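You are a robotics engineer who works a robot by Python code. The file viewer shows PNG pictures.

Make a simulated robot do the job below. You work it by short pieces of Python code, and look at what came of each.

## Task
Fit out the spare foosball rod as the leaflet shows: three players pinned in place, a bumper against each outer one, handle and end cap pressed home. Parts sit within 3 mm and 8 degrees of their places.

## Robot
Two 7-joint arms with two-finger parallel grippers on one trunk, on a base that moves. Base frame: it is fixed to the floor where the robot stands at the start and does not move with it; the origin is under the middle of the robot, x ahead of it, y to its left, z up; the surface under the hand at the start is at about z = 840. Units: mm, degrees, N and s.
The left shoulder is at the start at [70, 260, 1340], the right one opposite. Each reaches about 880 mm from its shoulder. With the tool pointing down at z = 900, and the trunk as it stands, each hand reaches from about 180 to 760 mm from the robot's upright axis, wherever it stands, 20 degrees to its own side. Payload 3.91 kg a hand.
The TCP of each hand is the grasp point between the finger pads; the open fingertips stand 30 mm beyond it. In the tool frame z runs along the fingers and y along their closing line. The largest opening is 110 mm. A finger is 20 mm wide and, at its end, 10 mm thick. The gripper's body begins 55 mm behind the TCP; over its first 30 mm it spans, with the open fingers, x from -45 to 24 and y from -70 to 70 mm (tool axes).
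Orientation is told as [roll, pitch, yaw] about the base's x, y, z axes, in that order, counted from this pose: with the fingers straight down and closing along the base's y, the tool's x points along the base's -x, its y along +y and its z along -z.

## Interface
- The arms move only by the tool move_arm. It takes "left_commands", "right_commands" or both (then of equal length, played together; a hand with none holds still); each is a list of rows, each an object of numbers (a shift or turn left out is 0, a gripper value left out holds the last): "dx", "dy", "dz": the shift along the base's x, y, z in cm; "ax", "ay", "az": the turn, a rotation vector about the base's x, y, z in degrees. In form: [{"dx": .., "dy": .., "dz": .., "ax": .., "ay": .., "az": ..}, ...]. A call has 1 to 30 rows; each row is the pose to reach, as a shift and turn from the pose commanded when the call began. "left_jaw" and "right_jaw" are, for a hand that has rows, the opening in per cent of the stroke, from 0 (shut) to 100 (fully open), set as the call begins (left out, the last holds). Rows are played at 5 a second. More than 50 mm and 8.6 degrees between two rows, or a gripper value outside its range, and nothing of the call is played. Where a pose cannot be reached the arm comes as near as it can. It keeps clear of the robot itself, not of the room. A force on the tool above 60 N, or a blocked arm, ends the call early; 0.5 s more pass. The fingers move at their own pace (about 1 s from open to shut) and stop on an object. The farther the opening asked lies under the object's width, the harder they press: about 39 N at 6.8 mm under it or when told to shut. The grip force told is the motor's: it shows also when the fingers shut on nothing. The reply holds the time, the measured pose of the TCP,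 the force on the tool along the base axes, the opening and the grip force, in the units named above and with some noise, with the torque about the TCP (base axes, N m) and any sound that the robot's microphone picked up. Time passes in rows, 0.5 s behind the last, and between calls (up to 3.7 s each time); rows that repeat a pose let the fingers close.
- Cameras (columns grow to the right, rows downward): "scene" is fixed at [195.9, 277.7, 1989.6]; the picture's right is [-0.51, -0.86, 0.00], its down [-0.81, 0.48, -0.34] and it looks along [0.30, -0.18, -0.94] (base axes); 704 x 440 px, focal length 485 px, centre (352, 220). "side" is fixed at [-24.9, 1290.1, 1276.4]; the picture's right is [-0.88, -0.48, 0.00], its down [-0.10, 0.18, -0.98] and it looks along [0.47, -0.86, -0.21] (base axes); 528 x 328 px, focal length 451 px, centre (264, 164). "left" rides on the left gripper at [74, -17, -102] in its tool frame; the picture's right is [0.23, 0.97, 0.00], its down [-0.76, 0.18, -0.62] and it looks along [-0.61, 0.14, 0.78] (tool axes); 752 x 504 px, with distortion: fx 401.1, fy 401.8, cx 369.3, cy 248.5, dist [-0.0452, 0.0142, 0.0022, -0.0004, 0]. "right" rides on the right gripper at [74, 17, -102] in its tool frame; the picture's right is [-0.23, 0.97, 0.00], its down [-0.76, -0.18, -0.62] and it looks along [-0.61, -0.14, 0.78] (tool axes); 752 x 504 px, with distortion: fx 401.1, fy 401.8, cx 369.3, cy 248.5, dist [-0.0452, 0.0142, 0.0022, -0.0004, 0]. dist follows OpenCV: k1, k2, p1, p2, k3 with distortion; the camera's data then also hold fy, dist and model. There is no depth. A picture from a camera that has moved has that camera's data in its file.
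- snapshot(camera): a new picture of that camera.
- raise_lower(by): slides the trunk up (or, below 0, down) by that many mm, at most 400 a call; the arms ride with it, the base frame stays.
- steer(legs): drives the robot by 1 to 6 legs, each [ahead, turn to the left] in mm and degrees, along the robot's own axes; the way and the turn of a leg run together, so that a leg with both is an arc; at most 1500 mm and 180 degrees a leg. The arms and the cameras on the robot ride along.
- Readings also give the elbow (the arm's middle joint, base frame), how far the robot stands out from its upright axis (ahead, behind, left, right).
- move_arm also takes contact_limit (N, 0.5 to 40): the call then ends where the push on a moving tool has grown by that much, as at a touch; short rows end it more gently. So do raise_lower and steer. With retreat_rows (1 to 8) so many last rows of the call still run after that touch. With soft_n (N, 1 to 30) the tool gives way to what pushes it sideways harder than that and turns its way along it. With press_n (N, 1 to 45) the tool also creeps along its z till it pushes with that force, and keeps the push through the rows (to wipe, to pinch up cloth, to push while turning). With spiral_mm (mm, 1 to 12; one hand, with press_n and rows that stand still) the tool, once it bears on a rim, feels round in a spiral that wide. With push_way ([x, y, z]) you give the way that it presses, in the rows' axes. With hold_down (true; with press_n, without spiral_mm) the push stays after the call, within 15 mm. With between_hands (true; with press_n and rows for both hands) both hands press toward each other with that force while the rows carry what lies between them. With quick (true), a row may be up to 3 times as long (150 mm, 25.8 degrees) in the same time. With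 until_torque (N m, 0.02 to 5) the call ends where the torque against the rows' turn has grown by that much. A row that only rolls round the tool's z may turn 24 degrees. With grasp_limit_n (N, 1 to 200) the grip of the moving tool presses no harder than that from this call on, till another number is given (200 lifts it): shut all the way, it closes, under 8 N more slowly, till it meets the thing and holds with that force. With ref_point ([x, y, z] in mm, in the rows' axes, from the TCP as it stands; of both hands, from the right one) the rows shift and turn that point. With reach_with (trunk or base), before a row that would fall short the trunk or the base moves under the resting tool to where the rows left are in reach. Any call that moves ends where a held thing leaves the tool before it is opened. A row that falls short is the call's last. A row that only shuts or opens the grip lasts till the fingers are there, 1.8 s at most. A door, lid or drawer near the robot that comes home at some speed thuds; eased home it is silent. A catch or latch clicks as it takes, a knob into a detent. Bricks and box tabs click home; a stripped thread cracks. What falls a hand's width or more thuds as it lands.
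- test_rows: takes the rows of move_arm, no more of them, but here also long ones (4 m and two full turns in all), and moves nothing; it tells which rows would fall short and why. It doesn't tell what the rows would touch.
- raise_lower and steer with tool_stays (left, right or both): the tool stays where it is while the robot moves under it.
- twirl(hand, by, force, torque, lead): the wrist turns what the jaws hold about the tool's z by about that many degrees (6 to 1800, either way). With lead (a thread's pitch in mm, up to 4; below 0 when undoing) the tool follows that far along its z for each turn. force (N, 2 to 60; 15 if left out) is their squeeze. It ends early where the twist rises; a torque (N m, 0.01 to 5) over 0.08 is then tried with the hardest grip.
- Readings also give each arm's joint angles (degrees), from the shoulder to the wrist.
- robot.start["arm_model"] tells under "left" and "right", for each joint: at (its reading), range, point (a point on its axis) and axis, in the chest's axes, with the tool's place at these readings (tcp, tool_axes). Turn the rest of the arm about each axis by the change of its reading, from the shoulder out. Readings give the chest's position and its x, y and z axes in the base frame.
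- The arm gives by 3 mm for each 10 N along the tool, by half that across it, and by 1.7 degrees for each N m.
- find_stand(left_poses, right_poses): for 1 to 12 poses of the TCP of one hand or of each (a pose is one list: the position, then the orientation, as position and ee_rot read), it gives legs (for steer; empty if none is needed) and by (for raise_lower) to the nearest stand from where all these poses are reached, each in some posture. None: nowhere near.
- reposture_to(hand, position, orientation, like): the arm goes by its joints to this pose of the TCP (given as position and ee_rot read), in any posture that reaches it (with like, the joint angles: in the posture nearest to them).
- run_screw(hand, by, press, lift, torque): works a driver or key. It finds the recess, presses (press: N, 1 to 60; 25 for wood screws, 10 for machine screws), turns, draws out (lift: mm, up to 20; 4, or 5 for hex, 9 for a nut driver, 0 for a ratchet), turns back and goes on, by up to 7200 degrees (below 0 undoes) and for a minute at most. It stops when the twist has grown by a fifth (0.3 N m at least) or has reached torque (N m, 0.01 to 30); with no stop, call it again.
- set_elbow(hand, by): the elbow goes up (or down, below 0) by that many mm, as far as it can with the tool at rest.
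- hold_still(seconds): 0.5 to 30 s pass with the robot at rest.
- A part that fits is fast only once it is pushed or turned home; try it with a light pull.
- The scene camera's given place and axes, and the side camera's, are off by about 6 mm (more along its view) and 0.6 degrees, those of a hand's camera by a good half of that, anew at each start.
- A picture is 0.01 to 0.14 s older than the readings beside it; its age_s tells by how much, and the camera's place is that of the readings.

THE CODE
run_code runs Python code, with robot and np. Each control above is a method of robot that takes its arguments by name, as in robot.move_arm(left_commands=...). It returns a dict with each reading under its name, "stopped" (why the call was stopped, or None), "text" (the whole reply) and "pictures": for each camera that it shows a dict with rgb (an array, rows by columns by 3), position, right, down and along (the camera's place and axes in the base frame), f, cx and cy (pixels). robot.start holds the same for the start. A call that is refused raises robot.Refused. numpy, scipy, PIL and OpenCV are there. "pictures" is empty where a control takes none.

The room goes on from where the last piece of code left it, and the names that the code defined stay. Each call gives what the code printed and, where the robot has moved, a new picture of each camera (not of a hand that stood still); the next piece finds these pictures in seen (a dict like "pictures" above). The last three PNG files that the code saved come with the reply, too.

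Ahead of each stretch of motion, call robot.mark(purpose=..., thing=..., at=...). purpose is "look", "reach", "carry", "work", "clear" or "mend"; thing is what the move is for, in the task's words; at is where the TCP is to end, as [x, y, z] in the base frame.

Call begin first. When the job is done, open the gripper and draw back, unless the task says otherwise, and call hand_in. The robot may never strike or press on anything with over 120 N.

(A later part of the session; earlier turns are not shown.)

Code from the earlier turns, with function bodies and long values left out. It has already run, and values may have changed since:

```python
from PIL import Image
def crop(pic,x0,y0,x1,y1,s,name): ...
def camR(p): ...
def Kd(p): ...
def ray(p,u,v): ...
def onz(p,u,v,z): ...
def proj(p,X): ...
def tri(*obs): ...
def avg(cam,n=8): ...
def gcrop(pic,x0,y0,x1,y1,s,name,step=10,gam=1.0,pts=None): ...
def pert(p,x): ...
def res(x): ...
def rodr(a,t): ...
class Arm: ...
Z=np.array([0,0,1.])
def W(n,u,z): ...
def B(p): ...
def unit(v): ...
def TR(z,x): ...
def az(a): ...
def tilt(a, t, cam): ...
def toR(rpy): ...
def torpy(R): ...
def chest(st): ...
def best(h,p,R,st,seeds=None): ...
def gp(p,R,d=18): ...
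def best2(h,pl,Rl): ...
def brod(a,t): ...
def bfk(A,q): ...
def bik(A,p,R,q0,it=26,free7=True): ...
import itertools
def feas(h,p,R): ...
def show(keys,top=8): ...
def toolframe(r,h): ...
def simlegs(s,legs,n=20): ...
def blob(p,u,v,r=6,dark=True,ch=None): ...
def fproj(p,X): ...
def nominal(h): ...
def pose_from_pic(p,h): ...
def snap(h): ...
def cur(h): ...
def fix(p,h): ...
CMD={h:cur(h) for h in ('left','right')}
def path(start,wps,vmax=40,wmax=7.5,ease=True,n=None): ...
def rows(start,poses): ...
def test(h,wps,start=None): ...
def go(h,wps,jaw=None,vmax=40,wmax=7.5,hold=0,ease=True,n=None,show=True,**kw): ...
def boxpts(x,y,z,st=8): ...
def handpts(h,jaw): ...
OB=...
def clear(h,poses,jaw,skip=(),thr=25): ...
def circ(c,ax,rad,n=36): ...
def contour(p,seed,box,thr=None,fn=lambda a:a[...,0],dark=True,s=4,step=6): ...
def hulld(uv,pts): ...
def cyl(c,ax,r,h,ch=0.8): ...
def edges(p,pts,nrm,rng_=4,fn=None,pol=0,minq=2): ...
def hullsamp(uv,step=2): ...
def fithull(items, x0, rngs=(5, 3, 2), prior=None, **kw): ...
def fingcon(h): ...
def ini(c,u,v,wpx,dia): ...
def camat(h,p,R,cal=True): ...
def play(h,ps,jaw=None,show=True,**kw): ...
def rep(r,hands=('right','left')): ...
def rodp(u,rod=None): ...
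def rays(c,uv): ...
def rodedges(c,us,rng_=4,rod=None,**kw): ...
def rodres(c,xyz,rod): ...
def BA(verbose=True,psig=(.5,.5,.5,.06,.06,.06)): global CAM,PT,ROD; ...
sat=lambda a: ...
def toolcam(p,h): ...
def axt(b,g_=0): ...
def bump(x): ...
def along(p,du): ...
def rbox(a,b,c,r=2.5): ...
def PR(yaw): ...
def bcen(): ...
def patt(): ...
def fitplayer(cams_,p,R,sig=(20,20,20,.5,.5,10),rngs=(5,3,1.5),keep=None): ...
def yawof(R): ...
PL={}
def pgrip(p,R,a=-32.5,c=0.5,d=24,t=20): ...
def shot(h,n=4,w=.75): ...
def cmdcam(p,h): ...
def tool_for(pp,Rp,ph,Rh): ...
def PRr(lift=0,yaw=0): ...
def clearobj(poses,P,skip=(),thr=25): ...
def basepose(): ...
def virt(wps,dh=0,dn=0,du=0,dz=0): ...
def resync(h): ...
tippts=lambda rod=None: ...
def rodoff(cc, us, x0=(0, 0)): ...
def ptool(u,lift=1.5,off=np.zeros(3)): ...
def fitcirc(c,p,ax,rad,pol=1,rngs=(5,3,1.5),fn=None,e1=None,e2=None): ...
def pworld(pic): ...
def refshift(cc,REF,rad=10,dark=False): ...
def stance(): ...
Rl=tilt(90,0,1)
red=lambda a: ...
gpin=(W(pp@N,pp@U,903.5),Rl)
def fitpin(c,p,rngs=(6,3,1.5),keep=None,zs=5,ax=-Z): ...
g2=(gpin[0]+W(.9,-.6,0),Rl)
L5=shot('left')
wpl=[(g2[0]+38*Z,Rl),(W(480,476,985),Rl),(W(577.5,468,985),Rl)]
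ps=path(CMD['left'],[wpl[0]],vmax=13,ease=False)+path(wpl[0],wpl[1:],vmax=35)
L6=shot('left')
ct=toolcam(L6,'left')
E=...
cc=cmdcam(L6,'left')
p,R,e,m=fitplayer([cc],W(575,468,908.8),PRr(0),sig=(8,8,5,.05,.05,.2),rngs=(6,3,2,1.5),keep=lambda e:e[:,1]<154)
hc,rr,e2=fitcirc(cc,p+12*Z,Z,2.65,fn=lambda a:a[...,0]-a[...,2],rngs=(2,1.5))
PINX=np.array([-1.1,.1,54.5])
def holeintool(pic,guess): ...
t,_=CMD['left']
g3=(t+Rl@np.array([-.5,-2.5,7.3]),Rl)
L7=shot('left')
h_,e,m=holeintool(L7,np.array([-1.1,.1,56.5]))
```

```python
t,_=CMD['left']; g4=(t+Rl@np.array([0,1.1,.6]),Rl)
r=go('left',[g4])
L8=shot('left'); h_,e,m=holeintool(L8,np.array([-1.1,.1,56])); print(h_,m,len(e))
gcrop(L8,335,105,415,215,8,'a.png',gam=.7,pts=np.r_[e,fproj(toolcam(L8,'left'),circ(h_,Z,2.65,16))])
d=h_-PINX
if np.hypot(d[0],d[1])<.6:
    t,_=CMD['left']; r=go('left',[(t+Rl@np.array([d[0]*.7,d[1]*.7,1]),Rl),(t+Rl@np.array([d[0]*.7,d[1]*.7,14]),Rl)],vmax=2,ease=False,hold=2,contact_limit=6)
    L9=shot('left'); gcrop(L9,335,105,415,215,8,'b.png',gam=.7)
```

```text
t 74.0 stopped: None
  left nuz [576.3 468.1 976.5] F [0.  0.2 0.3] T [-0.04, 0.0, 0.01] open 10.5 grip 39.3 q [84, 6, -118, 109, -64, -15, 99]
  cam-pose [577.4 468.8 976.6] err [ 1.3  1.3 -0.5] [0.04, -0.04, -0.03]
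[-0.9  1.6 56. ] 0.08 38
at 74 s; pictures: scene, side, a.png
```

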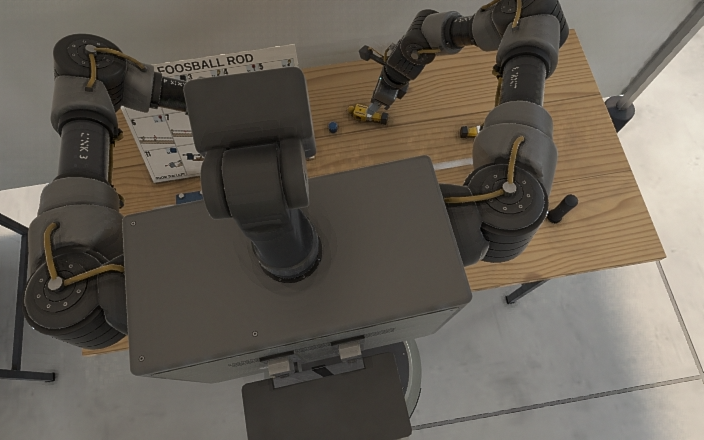

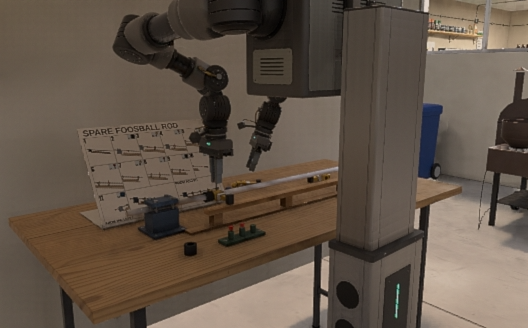

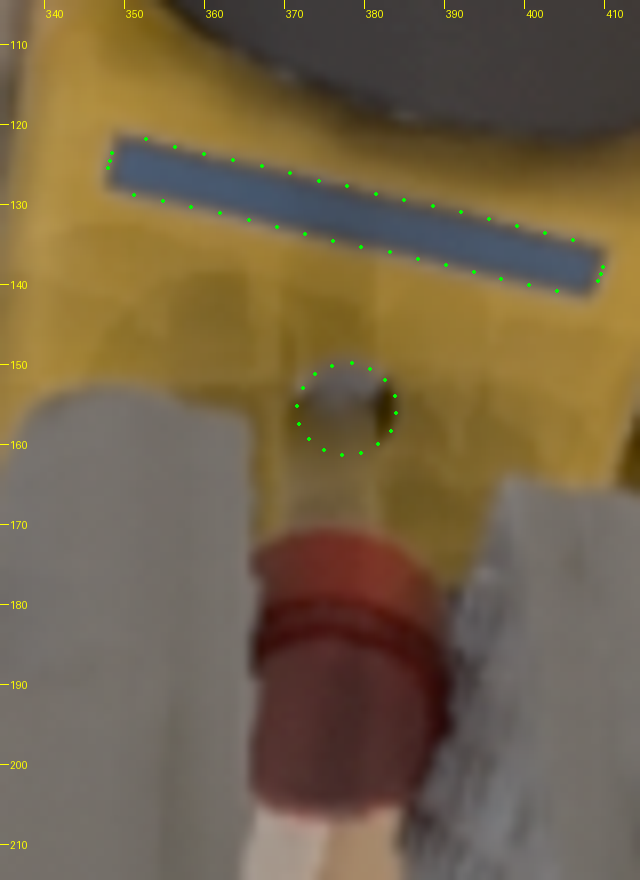

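```python
L8=shot('left'); h_,e,m=holeintool(L8,np.array([-1.1,.1,56])); print(h_,m,len(e),B(L8['meas'][0]),L8['age_s'])
if abs(h_[1]-PINX[1])>.6:
    r=rep(robot.hold_still(seconds=.5),('left',)); L8=shot('left'); h_,e,m=holeintool(L8,np.array([-1.1,.1,56])); print(h_,m,len(e),B(L8['meas'][0]))
gcrop(L8,335,105,415,215,8,'a.png',gam=.7,pts=np.r_[e,fproj(toolcam(L8,'left'),circ(h_,Z,2.65,16))])
```

```text
[-0.9  1.6 56. ] 0.07 38 [577.4 468.8 976.6] 0.114
t 74.5 stopped: None
  left nuz [576.4 468.1 976.6] Fm [-0.1  0.3  0.4] T [0.02, 0.02, 0.02] open 10.5 grip 38.8 q [84, 6, -118, 109, -64, -15, 99]
[-0.9  1.5 55.9] 0.1 38 [577.5 468.9 976.8]
at 75 s; pictures: scene, side, a.png
```

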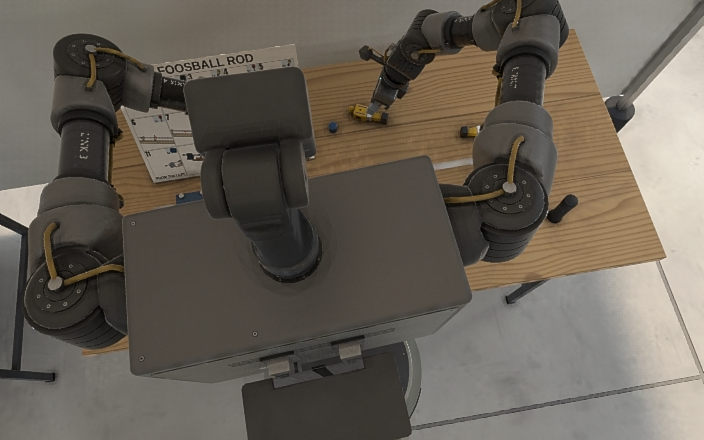

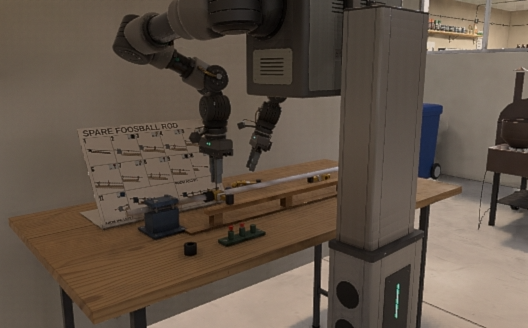

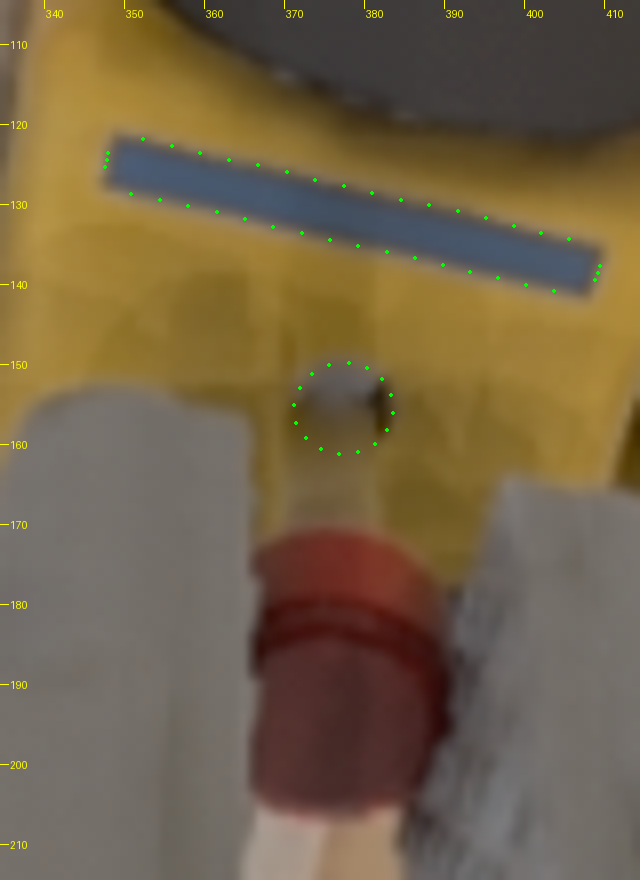

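```python
PINX=np.array([-1.1,.6,54.5])
t,_=CMD['left']; g4=(t+Rl@np.array([0,1.0,0]),Rl)
r=go('left',[g4],hold=2)
L8=shot('left'); h_,e,m=holeintool(L8,np.array([-1.1,.1,56])); print(h_,m,len(e))
gcrop(L8,335,105,415,215,8,'a.png',gam=.7,pts=np.r_[e,fproj(toolcam(L8,'left'),circ(h_,Z,2.65,16))])
d=h_-PINX
if np.hypot(d[0],d[1])<.55:
    t,_=CMD['left']; r=go('left',[(t+Rl@np.array([0,0,14]),Rl)],vmax=2,ease=False,hold=2,contact_limit=6)
    L9=shot('left'); gcrop(L9,335,105,415,215,8,'b.png',gam=.7)
```

```text
t 75.2 stopped: None
  left nuz [577.3 467.1 977.2] Fm [ 0.2 -0.5 -0.6] T [-0.0, 0.03, 0.0] open 10.5 grip 39.1 q [84, 6, -118, 109, -64, -15, 99]
  cam-pose [577.  467.6 975.7] err [-0.1  0.1 -1.4] [0.04, 0.01, -0.03]
[-0.8  0.2 56. ] 0.05 38
t 77.4 stopped: None
  left nuz [577.3 466.9 964.3] Fm [0.2 0.3 2.4] T [0.01, -0.02, -0.04] open 10.5 grip 38.8 q [83, 6, -119, 108, -64, -16, 97]
  cam-pose [577.6 468.2 963.5] err [0.5 0.7 0.4] [0.13, -0.04, 0.07]
at 77 s; pictures: scene, left, side, a.png, b.png
```

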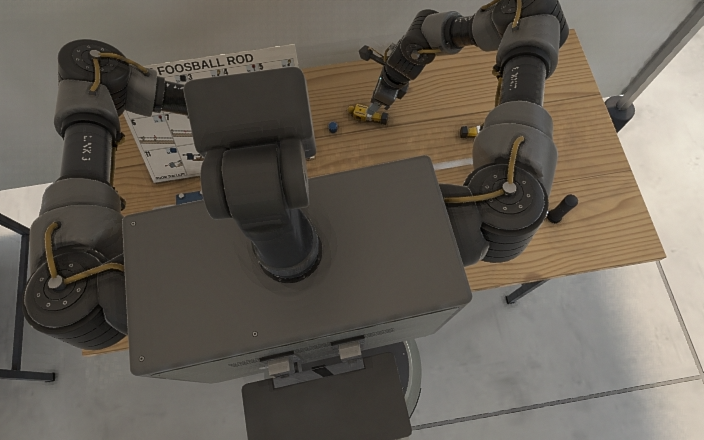

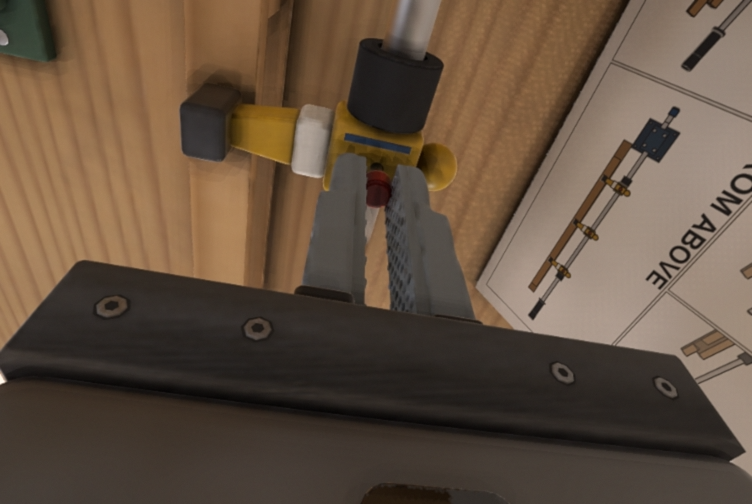

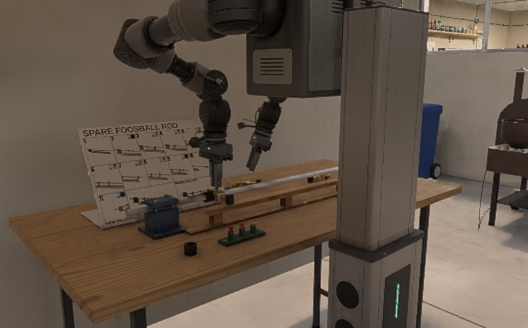

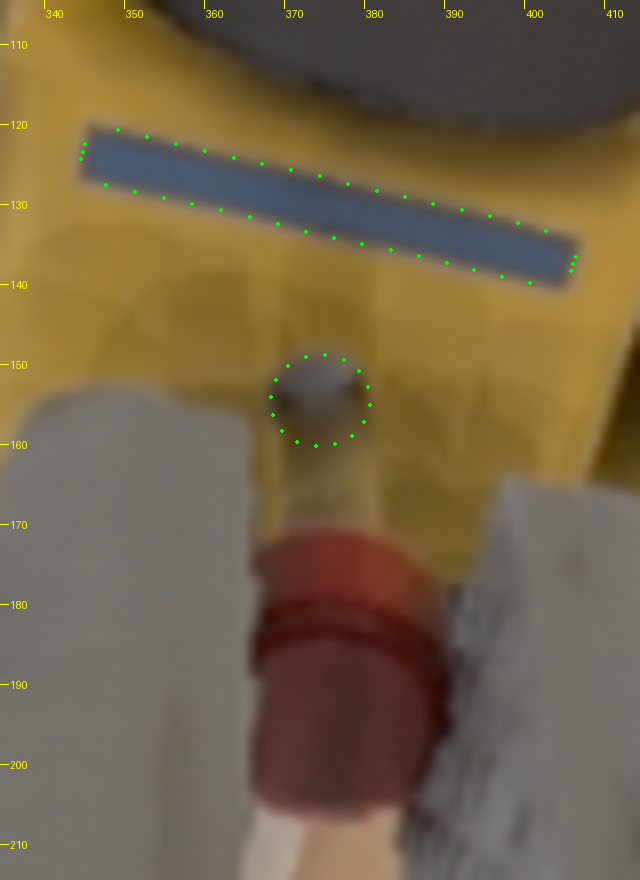

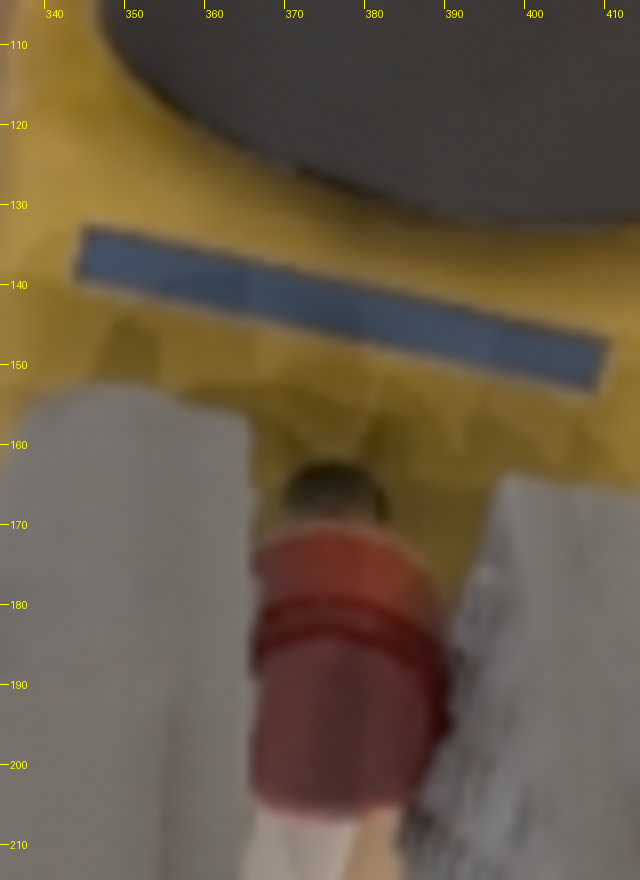

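```python
t,_=CMD['left']; tz=t[2]
robot.mark(purpose='work',thing='first pin pressed home',at=(t-12*Z).tolist())
r=go('left',[(t-22*Z,Rl)],vmax=2,ease=False,hold=2,contact_limit=22)
L10=shot('left',w=0); h_,e,m=holeintool(L10,np.array([-1.1,.4,32.5])); print(h_,m,len(e))
gcrop(L10,325,115,425,225,8,'b.png',gam=.7,pts=e); D3=avg('side',6); gcrop(D3,190,165,250,215,16,'a.png',gam=.7)
```

```text
t 80.4 stopped: stopped in row 12 (left hand): the force on the tool changed by as much as was asked; the commanded pose now lies on the row's line, as far along as the tool got
  left nuz [577.5 466.7 952.6] F [-1.1  0.5  2.8] T [-0.01, 0.06, -0.02] open 10.5 grip 38.7 q [82, 6, -120, 106, -62, -16, 96]
  text ['heard: snap', "stopped in row 12 (left hand): the force on the tool changed by as much as was asked; the commanded pose now lies on the row's line, as far along as the tool got"]
  cam-pose [577.5 467.3 953. ] err [ 0.4 -0.2 11.9] [0.05, -0.07, 0.07]
[-1.1  0.4 32.5] 0.01 8
at 80 s; pictures: scene, left, side, b.png, a.png
```

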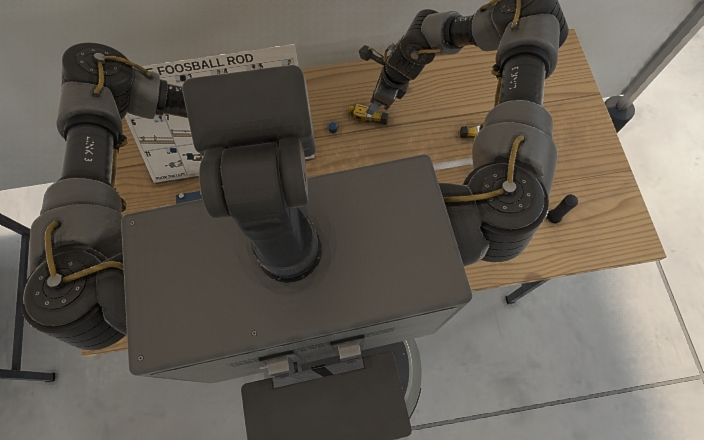

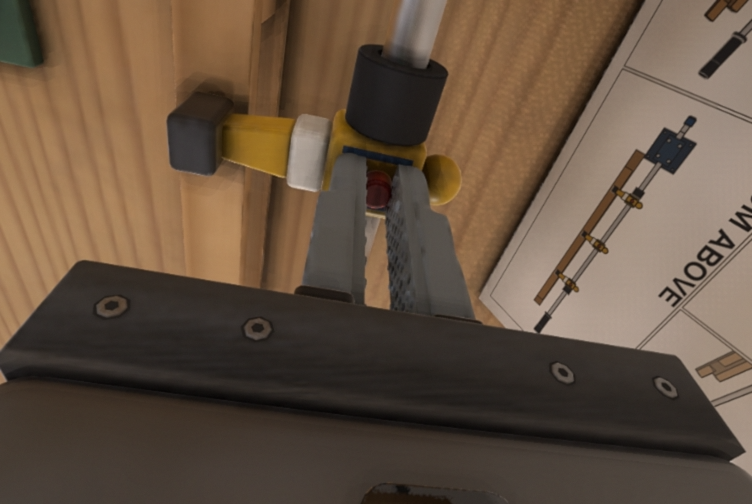

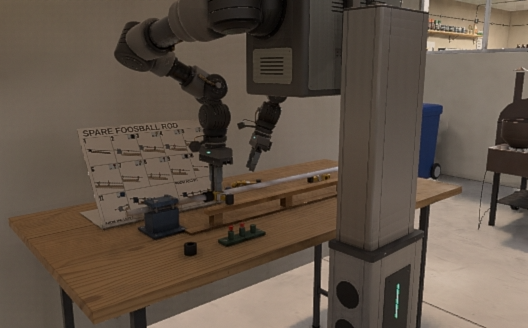

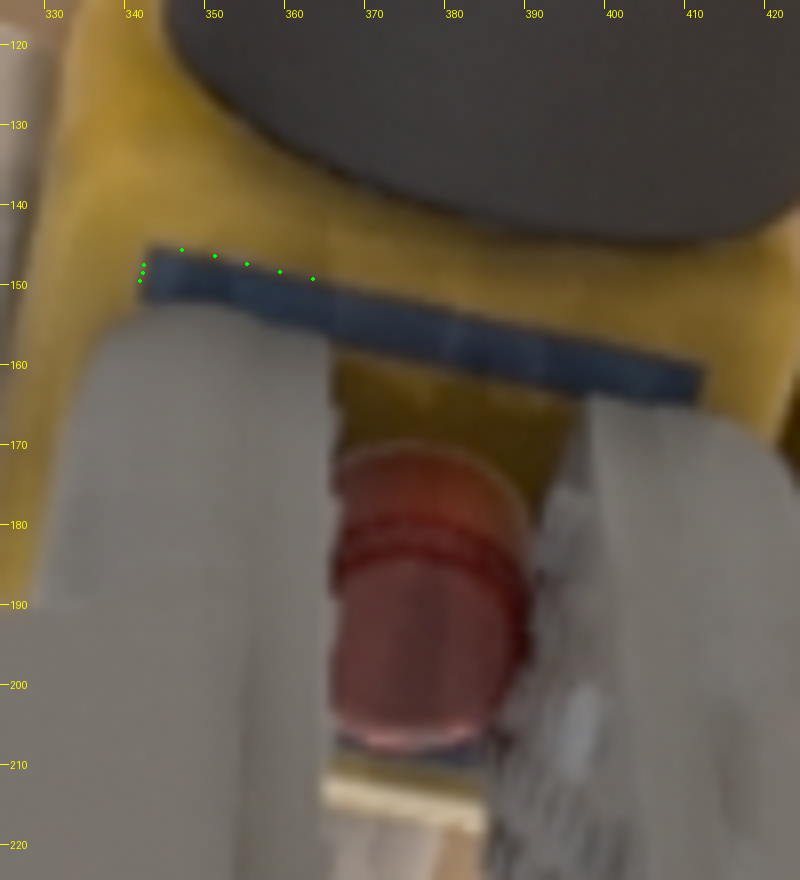

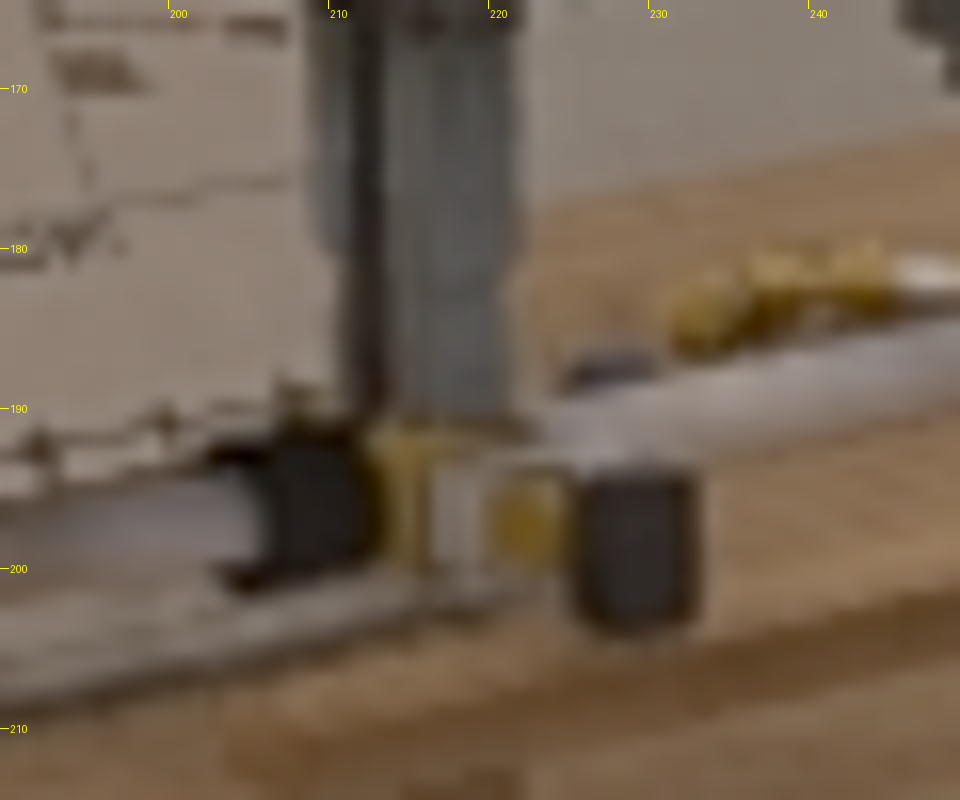

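```python
resync('left'); t,_=CMD['left']; CMD['left']=(t,Rl)
robot.mark(purpose='work',thing='first pin, light pull',at=(t+2*Z).tolist())
r=go('left',[(t+2.5*Z,Rl)],hold=3)
Fz=r['left_mean force'][2]
if Fz<-2:
    robot.mark(purpose='clear',thing='first pin',at=(t+50*Z).tolist())
    r=go('left',[CMD['left']],jaw=28,hold=1)
    r=go('left',[(t+W(-10,8,50),Rl)],vmax=25)
    L11=shot('left'); gcrop(L11,190,20,490,220,5,'a.png',gam=.7)
```

```text
t 81.2 stopped: None
  left nuz [576.8 467.5 954.5] Fm [-0.5 -0.1 -1.9] T [-0.02, 0.02, 0.02] open 10.5 grip 39.3 q [82, 6, -120, 106, -62, -16, 96]
  cam-pose [578.  468.7 954.2] err [ 0.5  1.7 -1.1] [0.07, 0.0, 0.05]
at 81 s; pictures: scene, side
```

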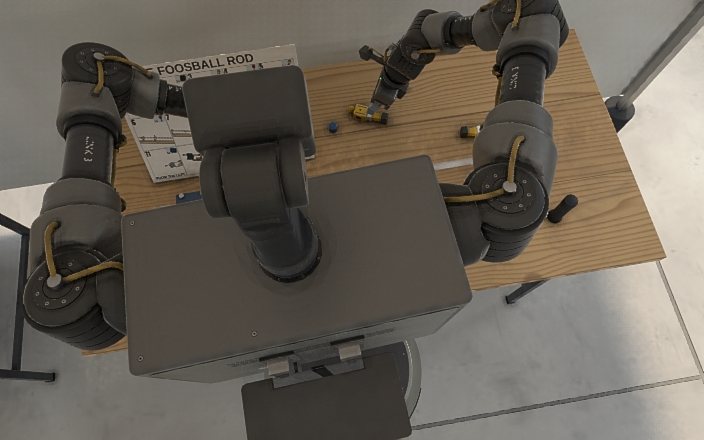

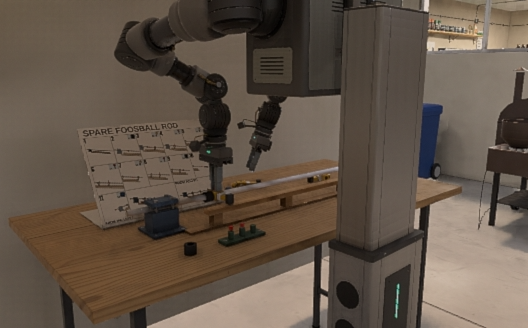

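```python
L11=shot('left',w=0)
def stripeshift(pic,guess):
    ct=toolcam(pic,'left'); RNl=Rl.T@PRr(0)
    p,R,e,m=fitplayer([ct],guess-RNl@[0,0,12],RNl,sig=(8,.02,8,.05,.05,.3),rngs=(4,2,1.5),keep=lambda e:(e[:,1]<145.5+(e[:,0]-343)*.215+2.5)); return p+R@[0,0,12],e,m
for p in (L10,L11): h_,e,m=stripeshift(p,np.array([-1.1,.4,32.5])); print(np.round(h_,2).tolist(),m,len(e))
gcrop(L11,325,115,425,225,8,'b.png',gam=.7,pts=e)
d=np.abs(L11['rgb'].astype(float)-L10['rgb']).mean(2); Image.fromarray(np.clip(d*8,0,255).astype(np.uint8)).resize((1504,1008)).save('a.png')
```

```text
[-1.1, 0.39, 32.71] 0.06 17
[-1.1, 0.39, 32.7] 0.05 17
at 81 s; pictures: b.png, a.png
```

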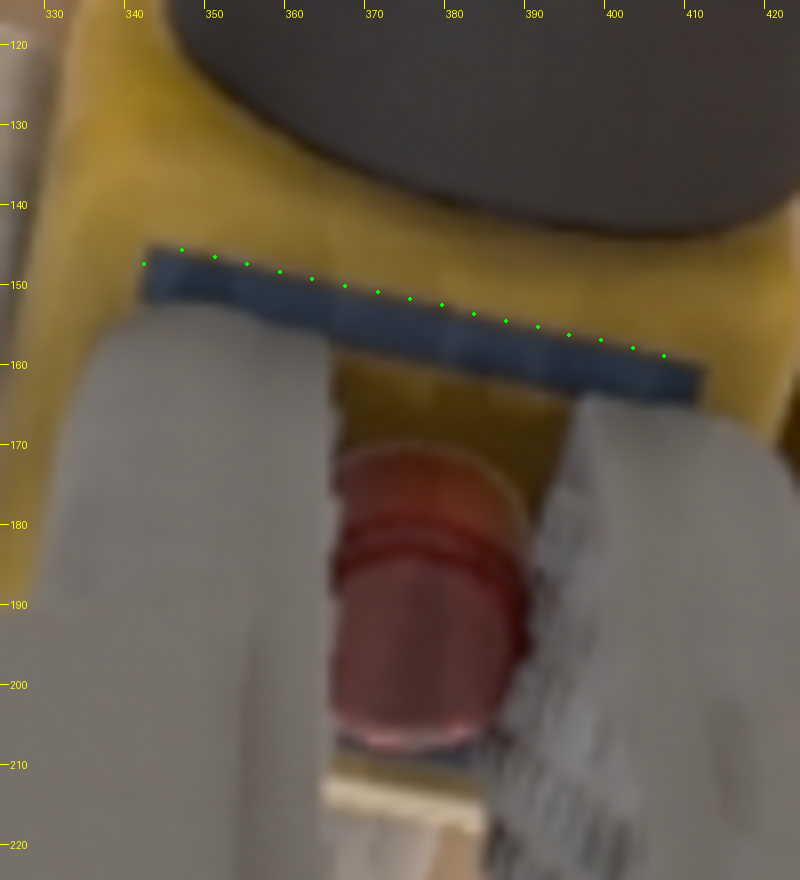

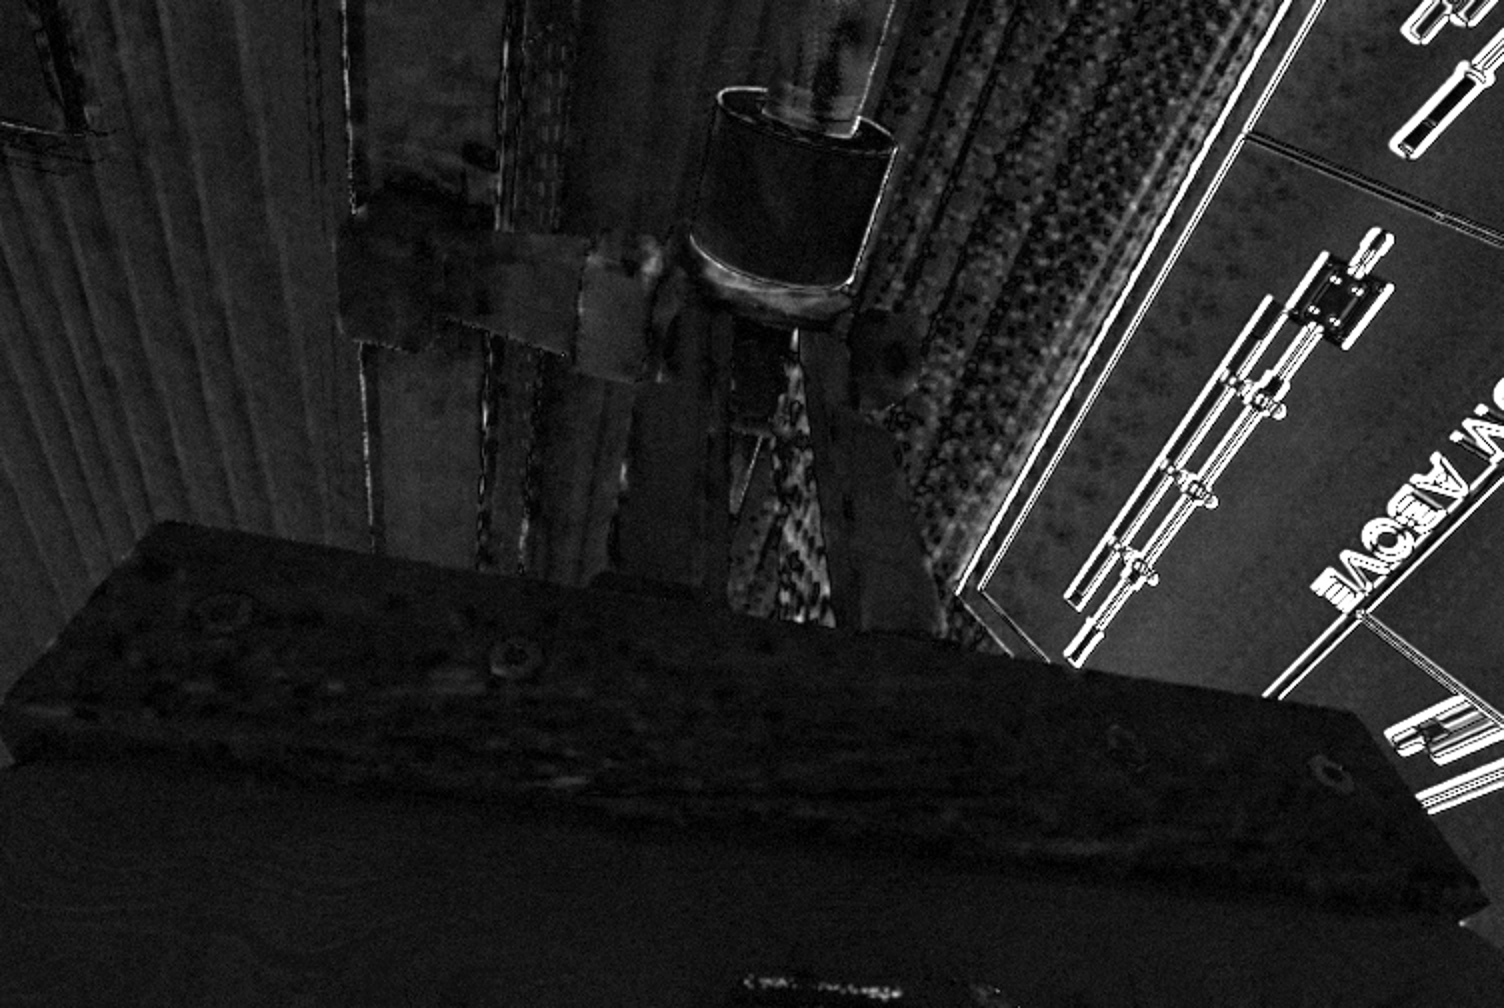

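```python
t,_=CMD['left']
robot.mark(purpose='clear',thing='first pin',at=(t+40*Z).tolist())
r=go('left',[(t-1.5*Z,Rl)],jaw=28,hold=1)
r=go('left',[(t+W(0,0,28),Rl)],vmax=25)
L12=shot('left'); gcrop(L12,190,20,490,220,4,'a.png',gam=.7)
G=np.array(list(itertools.product((120,160,200,240),(100,150,200,250,300),(-30,-25,-20,-15,-10,-5,0),(1340,1400))),float)
Cs=np.array([chest(g)[0] for g in G]);CR=np.array([chest(g)[1] for g in G])
T3={'Lpin2':('left',W(387,518,935),Rl),'Lpin1':('left',W(387,555,935),Rl),'Lh2':('left',W(578,279,985),Rl),'Lh3':('left',W(578,88,985),Rl),'Lh3b':('left',W(578,88,950),Rl),
'Lb1':('left',*gp(W(390,673,857),tilt(30,50,-1),22)),'Lbs0':('left',*gp(W(577,-185,908),tilt(-90,40,1),22)),'Lbs1':('left',*gp(W(577,55,908),tilt(-90,40,1),22)),
'Lcap':('left',*gp(W(765,289,850),tilt(45,25,-1),22)),'Lcap1':('left',*gp(W(577,780,908),tilt(-90,65,1),22)),
'RC':('right',*pgrip(*PL['C'])),'Rp0':('right',*ptool(-190)),'Rp3':('right',*ptool(90)),'Rp2':('right',*ptool(280)),
'RH0':('right',*gp(W(422,-217,915),tilt(-30,30,-1),15)),'RH1':('right',*gp(W(577,-245,908),tilt(90,60,1),15))}
F={k:feas(*v) for k,v in T3.items()}; keys=[k for k in T3]
m=np.min([F[k] for k in keys if k!='Rp2'],0); print(keys)
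for i in np.argsort(-m)[:10]: print(G[i],[round(F[k][i]) for k in keys])
m=np.min([F[k] for k in keys if k not in('Rp2','Lcap1')],0); print()
for i in np.argsort(-m)[:10]: print(G[i],[round(F[k][i]) for k in keys])
```

```text
t 81.9 stopped: None
  left nuz [578.3 467.2 952.9] F [0.6 0.  0.1] T [0.02, -0.02, 0.02] open 28.3 grip 0.1 q [81, 6, -120, 106, -62, -16, 96]
  cam-pose [578.8 467.6 952.9] err [ 1.3  0.6 -0.8] [0.03, 0.06, -0.05]
t 82.8 stopped: None
  left nuz [577.5 466.7 980.7] F [ 0.5 -0.1 -0.5] T [-0.0, 0.01, 0.02] open 28.3 grip 0.1 q [84, 6, -118, 109, -65, -14, 99]
  cam-pose [577.1 468.4 981.6] err [-0.4  1.4 -1.7] [0.07, 0.03, 0.08]
['Lpin2', 'Lpin1', 'Lh2', 'Lh3', 'Lh3b', 'Lb1', 'Lbs0', 'Lbs1', 'Lcap', 'Lcap1', 'RC', 'Rp0', 'Rp3', 'Rp2', 'RH0', 'RH1']
[ 120.  100.  -30. 1340.] [8, 12, 6, 19, 22, 12, 39, 23, 19, -1, -1, 28, -1, -1, 17, 20]
[ 120.  100.  -30. 1400.] [17, 21, 14, 23, 24, 15, 42, 32, 29, -1, -1, 32, -1, -1, 27, -1]
[ 120.  100.  -25. 1340.] [7, 12, 9, 23, 23, 15, 38, 26, 19, -1, -1, 28, -1, -1, 15, 25]
[ 120.  100.  -25. 1400.] [15, 20, 17, 23, 24, 15, 36, 35, 30, -1, -1, 32, 2, -1, 24, -1]
[ 120.  100.  -20. 1340.] [6, 11, 13, 24, 24, 18, 32, 30, 19, -1, 1, 28, 2, -1, 12, 28]
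[ 120.  100.  -20. 1400.] [15, 19, 21, 24, 24, 16, 30, 39, 32, -1, -1, 31, 5, -1, 22, 24]
[ 120.  100.  -15. 1340.] [6, 11, 18, 24, 24, 19, 25, 35, 20, -1, 7, 27, 5, -1, 9, 30]
[ 120.  100.  -15. 1400.] [15, 19, 22, 24, 24, 17, 24, 41, 33, -1, -1, 31, 8, -1, 18, 27]
[ 120.  100.  -10. 1340.] [7, 11, 22, 24, 24, 19, 19, 38, 22, -1, 11, 26, 9, -1, 6, 32]
[ 120.  100.  -10. 1400.] [16, 20, 23, 24, 23, 18, 17, 40, 29, -1, 12, 31, 11, -1, 16, 29]

[ 120.  100.  -10. 1400.] [16, 20, 23, 24, 23, 18, 17, 40, 29, -1, 12, 31, 11, -1, 16, 29]
[ 120.  150.  -15. 1400.] [10, 14, 23, 23, 23, 15, 15, 41, 29, -1, 11, 35, 14, -1, 19, 24]
[ 160.  100.   -5. 1400.] [13, 17, 23, 22, 22, 18, 12, 39, 27, -1, 17, 24, 11, -1, 9, 35]
[ 160.  100.  -10. 1400.] [13, 17, 21, 23, 23, 16, 18, 40, 31, -1, 15, 28, 9, -1, 12, 31]
[ 160.  150.  -10. 1400.] [8, 11, 23, 20, 21, 14, 9, 40, 29, -1, 17, 29, 15, -1, 13, 28]
[ 160.  150.  -20. 1400.] [8, 11, 16, 23, 23, 12, 22, 37, 24, -1, 10, 34, 10, -1, 17, 23]
[ 160.  150.  -15. 1400.] [8, 11, 20, 23, 23, 13, 16, 41, 27, -1, 15, 33, 13, -1, 15, 26]
[ 200.  100.   -5. 1400.] [10, 14, 19, 20, 21, 16, 14, 38, 28, -1, 13, 18, 7, 1, 7, 37]
[ 120.  150.  -10. 1400.] [11, 15, 23, 22, 22, 17, 7, 40, 25, -1, 17, 35, 18, -1, 16, 26]
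[ 200.  150.  -20. 1400.] [6, 10, 9, 23, 23, 10, 22, 32, 20, -1, 13, 30, 8, -1, 13, 26]
at 83 s; pictures: scene, left, side, a.png
```

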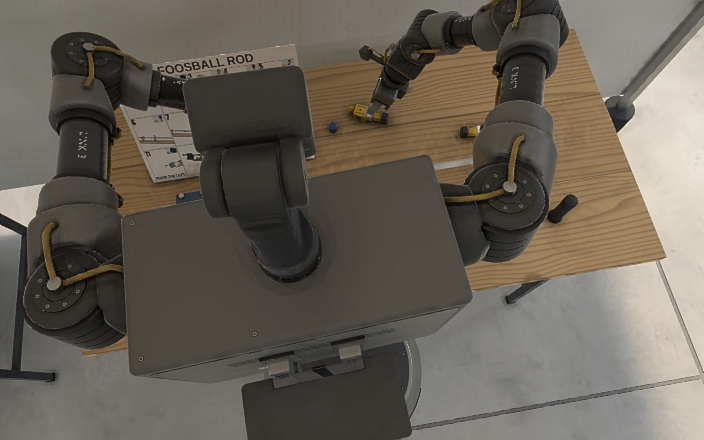

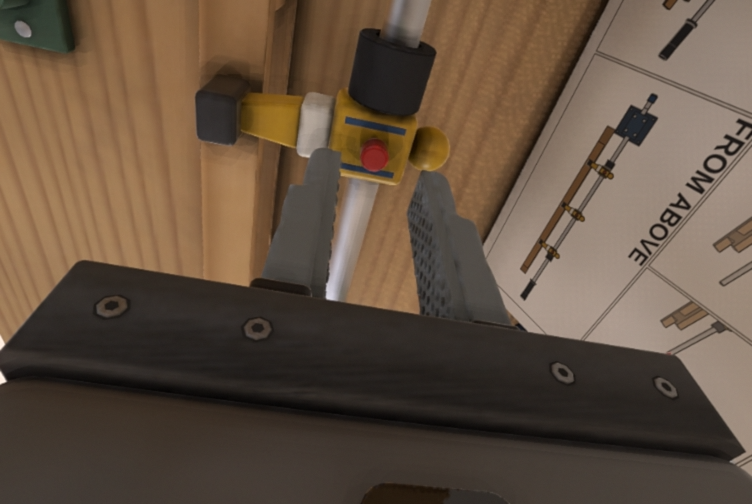

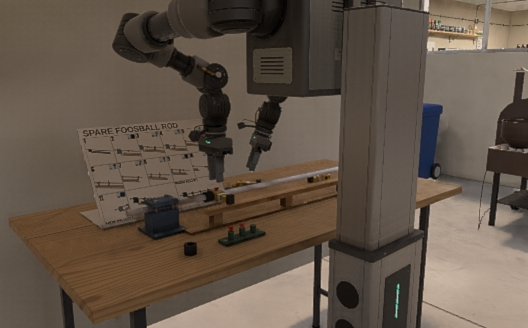

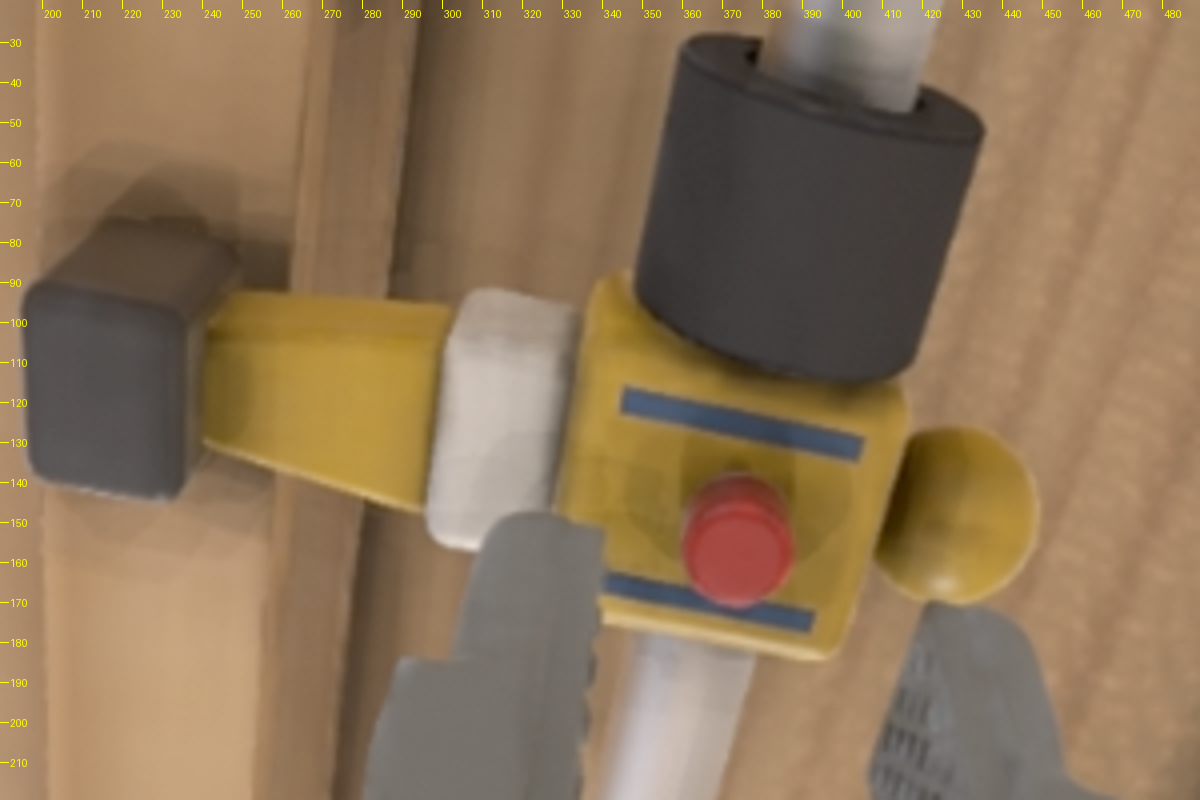

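```python
ZS=(1180,1270,1350,1425)
G=np.array(list(itertools.product((100,130,160,190),(160,190,220,250),(-28,-24,-20,-16,-12),ZS)),float)
Cs=np.array([chest(g)[0] for g in G]);CR=np.array([chest(g)[1] for g in G])
T3['Lcap']=('left',*gp(W(765,289,852),tilt(30,40,-1),22)); T3['Lcap1']=('left',*gp(W(577,772,908),tilt(-90,50,1),22)); T3['Lbs0']=('left',*gp(W(577,-180,908),tilt(-90,40,1),22))
keys=[k for k in T3 if k!='Rp2']
F={k:feas(*T3[k]).reshape(-1,4) for k in keys}
m=np.min([F[k].max(1) for k in keys if k!='Lpin2'],0); print(keys)
for i in np.argsort(-m)[:12]: print(G[4*i][:3],[(round(F[k][i].max()),int(F[k][i].argmax())) for k in keys])
```

```text
['Lpin2', 'Lpin1', 'Lh2', 'Lh3', 'Lh3b', 'Lb1', 'Lbs0', 'Lbs1', 'Lcap', 'Lcap1', 'RC', 'Rp0', 'Rp3', 'RH0', 'RH1']
[130. 160. -12.] [(14, 3), (17, 3), (24, 3), (24, 0), (24, 0), (16, 3), (14, 0), (44, 3), (28, 3), (24, 0), (16, 3), (36, 3), (19, 3), (22, 3), (33, 0)]
[160. 160. -12.] [(11, 3), (14, 3), (23, 3), (23, 0), (23, 0), (13, 3), (14, 0), (43, 3), (23, 3), (28, 0), (19, 3), (34, 3), (17, 3), (18, 3), (35, 0)]
[100. 190. -16.] [(13, 3), (16, 3), (24, 3), (25, 0), (25, 0), (16, 3), (15, 0), (45, 3), (29, 3), (29, 0), (13, 2), (36, 3), (20, 3), (28, 3), (25, 0)]
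[130. 190. -16.] [(11, 3), (14, 3), (23, 3), (24, 0), (24, 0), (13, 3), (15, 0), (45, 3), (24, 3), (30, 0), (15, 2), (36, 3), (20, 3), (24, 3), (28, 0)]
[160. 160. -16.] [(11, 3), (14, 3), (23, 3), (27, 0), (27, 0), (13, 2), (19, 0), (44, 3), (21, 3), (26, 0), (15, 3), (36, 3), (15, 3), (21, 3), (33, 0)]
[130. 160. -16.] [(13, 3), (16, 3), (23, 3), (27, 0), (26, 0), (14, 3), (20, 0), (44, 3), (26, 3), (24, 0), (12, 2), (36, 3), (17, 3), (24, 3), (31, 0)]
[190. 160. -12.] [(10, 3), (13, 3), (22, 3), (22, 0), (21, 0), (12, 2), (13, 1), (43, 3), (18, 3), (29, 0), (21, 3), (30, 3), (15, 3), (16, 3), (38, 0)]
[130. 190. -20.] [(11, 3), (13, 3), (23, 3), (26, 0), (26, 0), (12, 3), (20, 0), (45, 3), (22, 3), (31, 1), (11, 2), (36, 3), (18, 3), (27, 3), (26, 0)]
[100. 220. -20.] [(11, 3), (13, 3), (24, 3), (25, 0), (25, 0), (13, 3), (15, 0), (46, 3), (26, 3), (34, 0), (11, 1), (36, 3), (21, 3), (32, 3), (18, 0)]
[160. 190. -16.] [(9, 3), (12, 3), (23, 3), (23, 0), (23, 0), (11, 3), (14, 0), (45, 3), (19, 3), (34, 1), (18, 3), (36, 3), (19, 3), (21, 3), (30, 0)]
[190. 160. -16.] [(10, 3), (13, 3), (18, 3), (24, 1), (24, 0), (11, 3), (18, 1), (42, 3), (17, 3), (30, 1), (17, 3), (33, 3), (14, 3), (17, 3), (35, 0)]
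[130. 220. -20.] [(9, 3), (11, 3), (23, 3), (25, 0), (24, 0), (11, 3), (15, 0), (46, 3), (21, 3), (36, 2), (14, 2), (36, 3), (22, 3), (28, 3), (20, 0)]
at 83 s; pictures: none, as the robot has not moved
```

```python
def play2(pl,pr,jl=None,jr=None,**kw):
    n=max(len(pl),len(pr)); pl=pl+[pl[-1]]*(n-len(pl)); pr=pr+[pr[-1]]*(n-len(pr))
    a=dict(left_commands=rows(CMD['left'],pl),right_commands=rows(CMD['right'],pr))
    if jl is not None: a['left_jaw']=jl/1.1
    if jr is not None: a['right_jaw']=jr/1.1
    r=rep(robot.move_arm(**a,**kw))
    if r['stopped']:
        for h in CMD: resync(h)
    else: CMD['left']=pl[-1]; CMD['right']=pr[-1]
    return r
OB['P1']=((504,614),(451,511),(895,931))
pB,RB,e,m=fitplayer([cmdcam(shot('right'),'right')],*PL['B'],sig=(8,8,5,.05,.05,10),rngs=(7,4,2,1.5)); print(B(pB),yawof(RB),m)
pB[2]=853.2; gB=pgrip(pB,RB,a=-34)
for k in ('B','Bf'): OB.pop(k,None)
pl=path(CMD['left'],[(W(470,500,975),Rl),(W(386.5,518,926),Rl)],vmax=35); pr=path(CMD['right'],[gB],n=len(pl))
clear('left',pl,30); clear('right',pr,48); test('left',[pl[-1],(W(386.5,518,903),Rl)])
```

```text
[796.6 210.3 853.1] 62.87400759477772 0.11
near: {('finger', 'P1'): (16.2, 2), ('finger', 'pins'): (16.0, 6)} of 7
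near: {('finger', 'table'): (5.6, 6)} of 7
every row is in reach
at 83 s; pictures: scene, side
```

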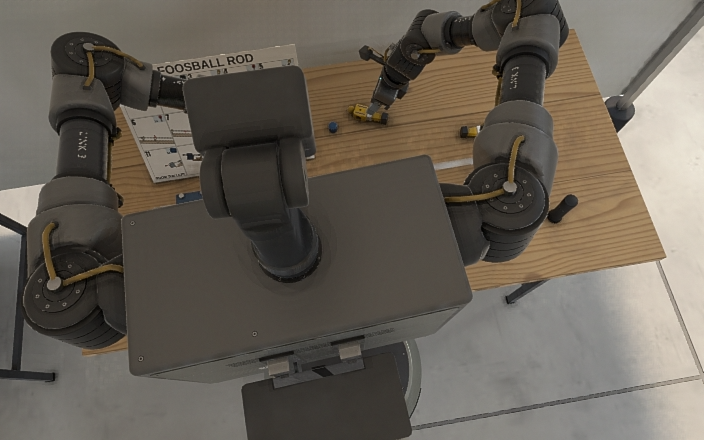

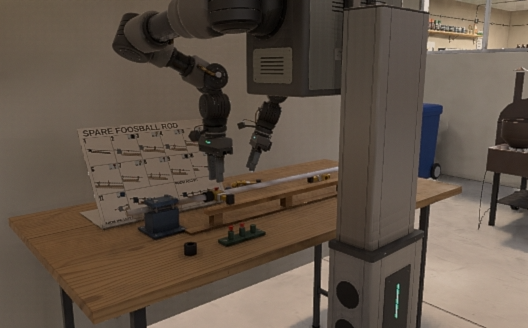

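```python
robot.mark(purpose='reach',thing='second player and second pin',at=gB[0].tolist())
r=play2(pl,pr)
R25=shot('right'); L13=shot('left')
def gripcheck(pic,p,R):
    p,R,e,m=fitplayer([cmdcam(pic,'right')],p,R,sig=(8,8,5,.05,.05,10),rngs=(7,4,2,1.5)); t,Rt=pic['cmd']; v=Rt.T@(p-t)
    d=v[0]*np.cos(np.radians(20))+(v[2]-24)*np.sin(np.radians(20)); h=-v[0]*np.sin(np.radians(20))+(v[2]-24)*np.cos(np.radians(20))
    print('player',B(p),round(yawof(R),2),m,len(e),'in tool',v,'ahead',round(d,1),'below',round(h,1)); return p,R,v,d,h
pB,RB,v,d,h=gripcheck(R25,pB,RB)
pp,e,m=fitpin(cmdcam(L13,'left'),W(386.5,518,880.7),rngs=(8,4,2,1.5)); print('pin',B(pp),m)
```

```text
t 84.7 stopped: None
  right nuz [776.1 172.3 875. ] F [-0.7 -0.5 -0.7] T [0.02, 0.03, 0.02] open 47.7 grip 0.0 q [74, 28, -126, 72, -25, 3, -102]
  left nuz [387.1 518.2 924.5] F [-0.   1.4  0.1] T [0.01, 0.0, -0.02] open 28.3 grip 0.0 q [68, -1, -133, 132, -72, -44, 131]
player [796.7 209.1 853.5] 62.84 0.08 96 in tool [31.   0.6 35.4] ahead 33.0 below 0.2
pin [387.2 517.7 883.6] 0.08140361391738793
at 85 s; pictures: scene, right, left, side
```

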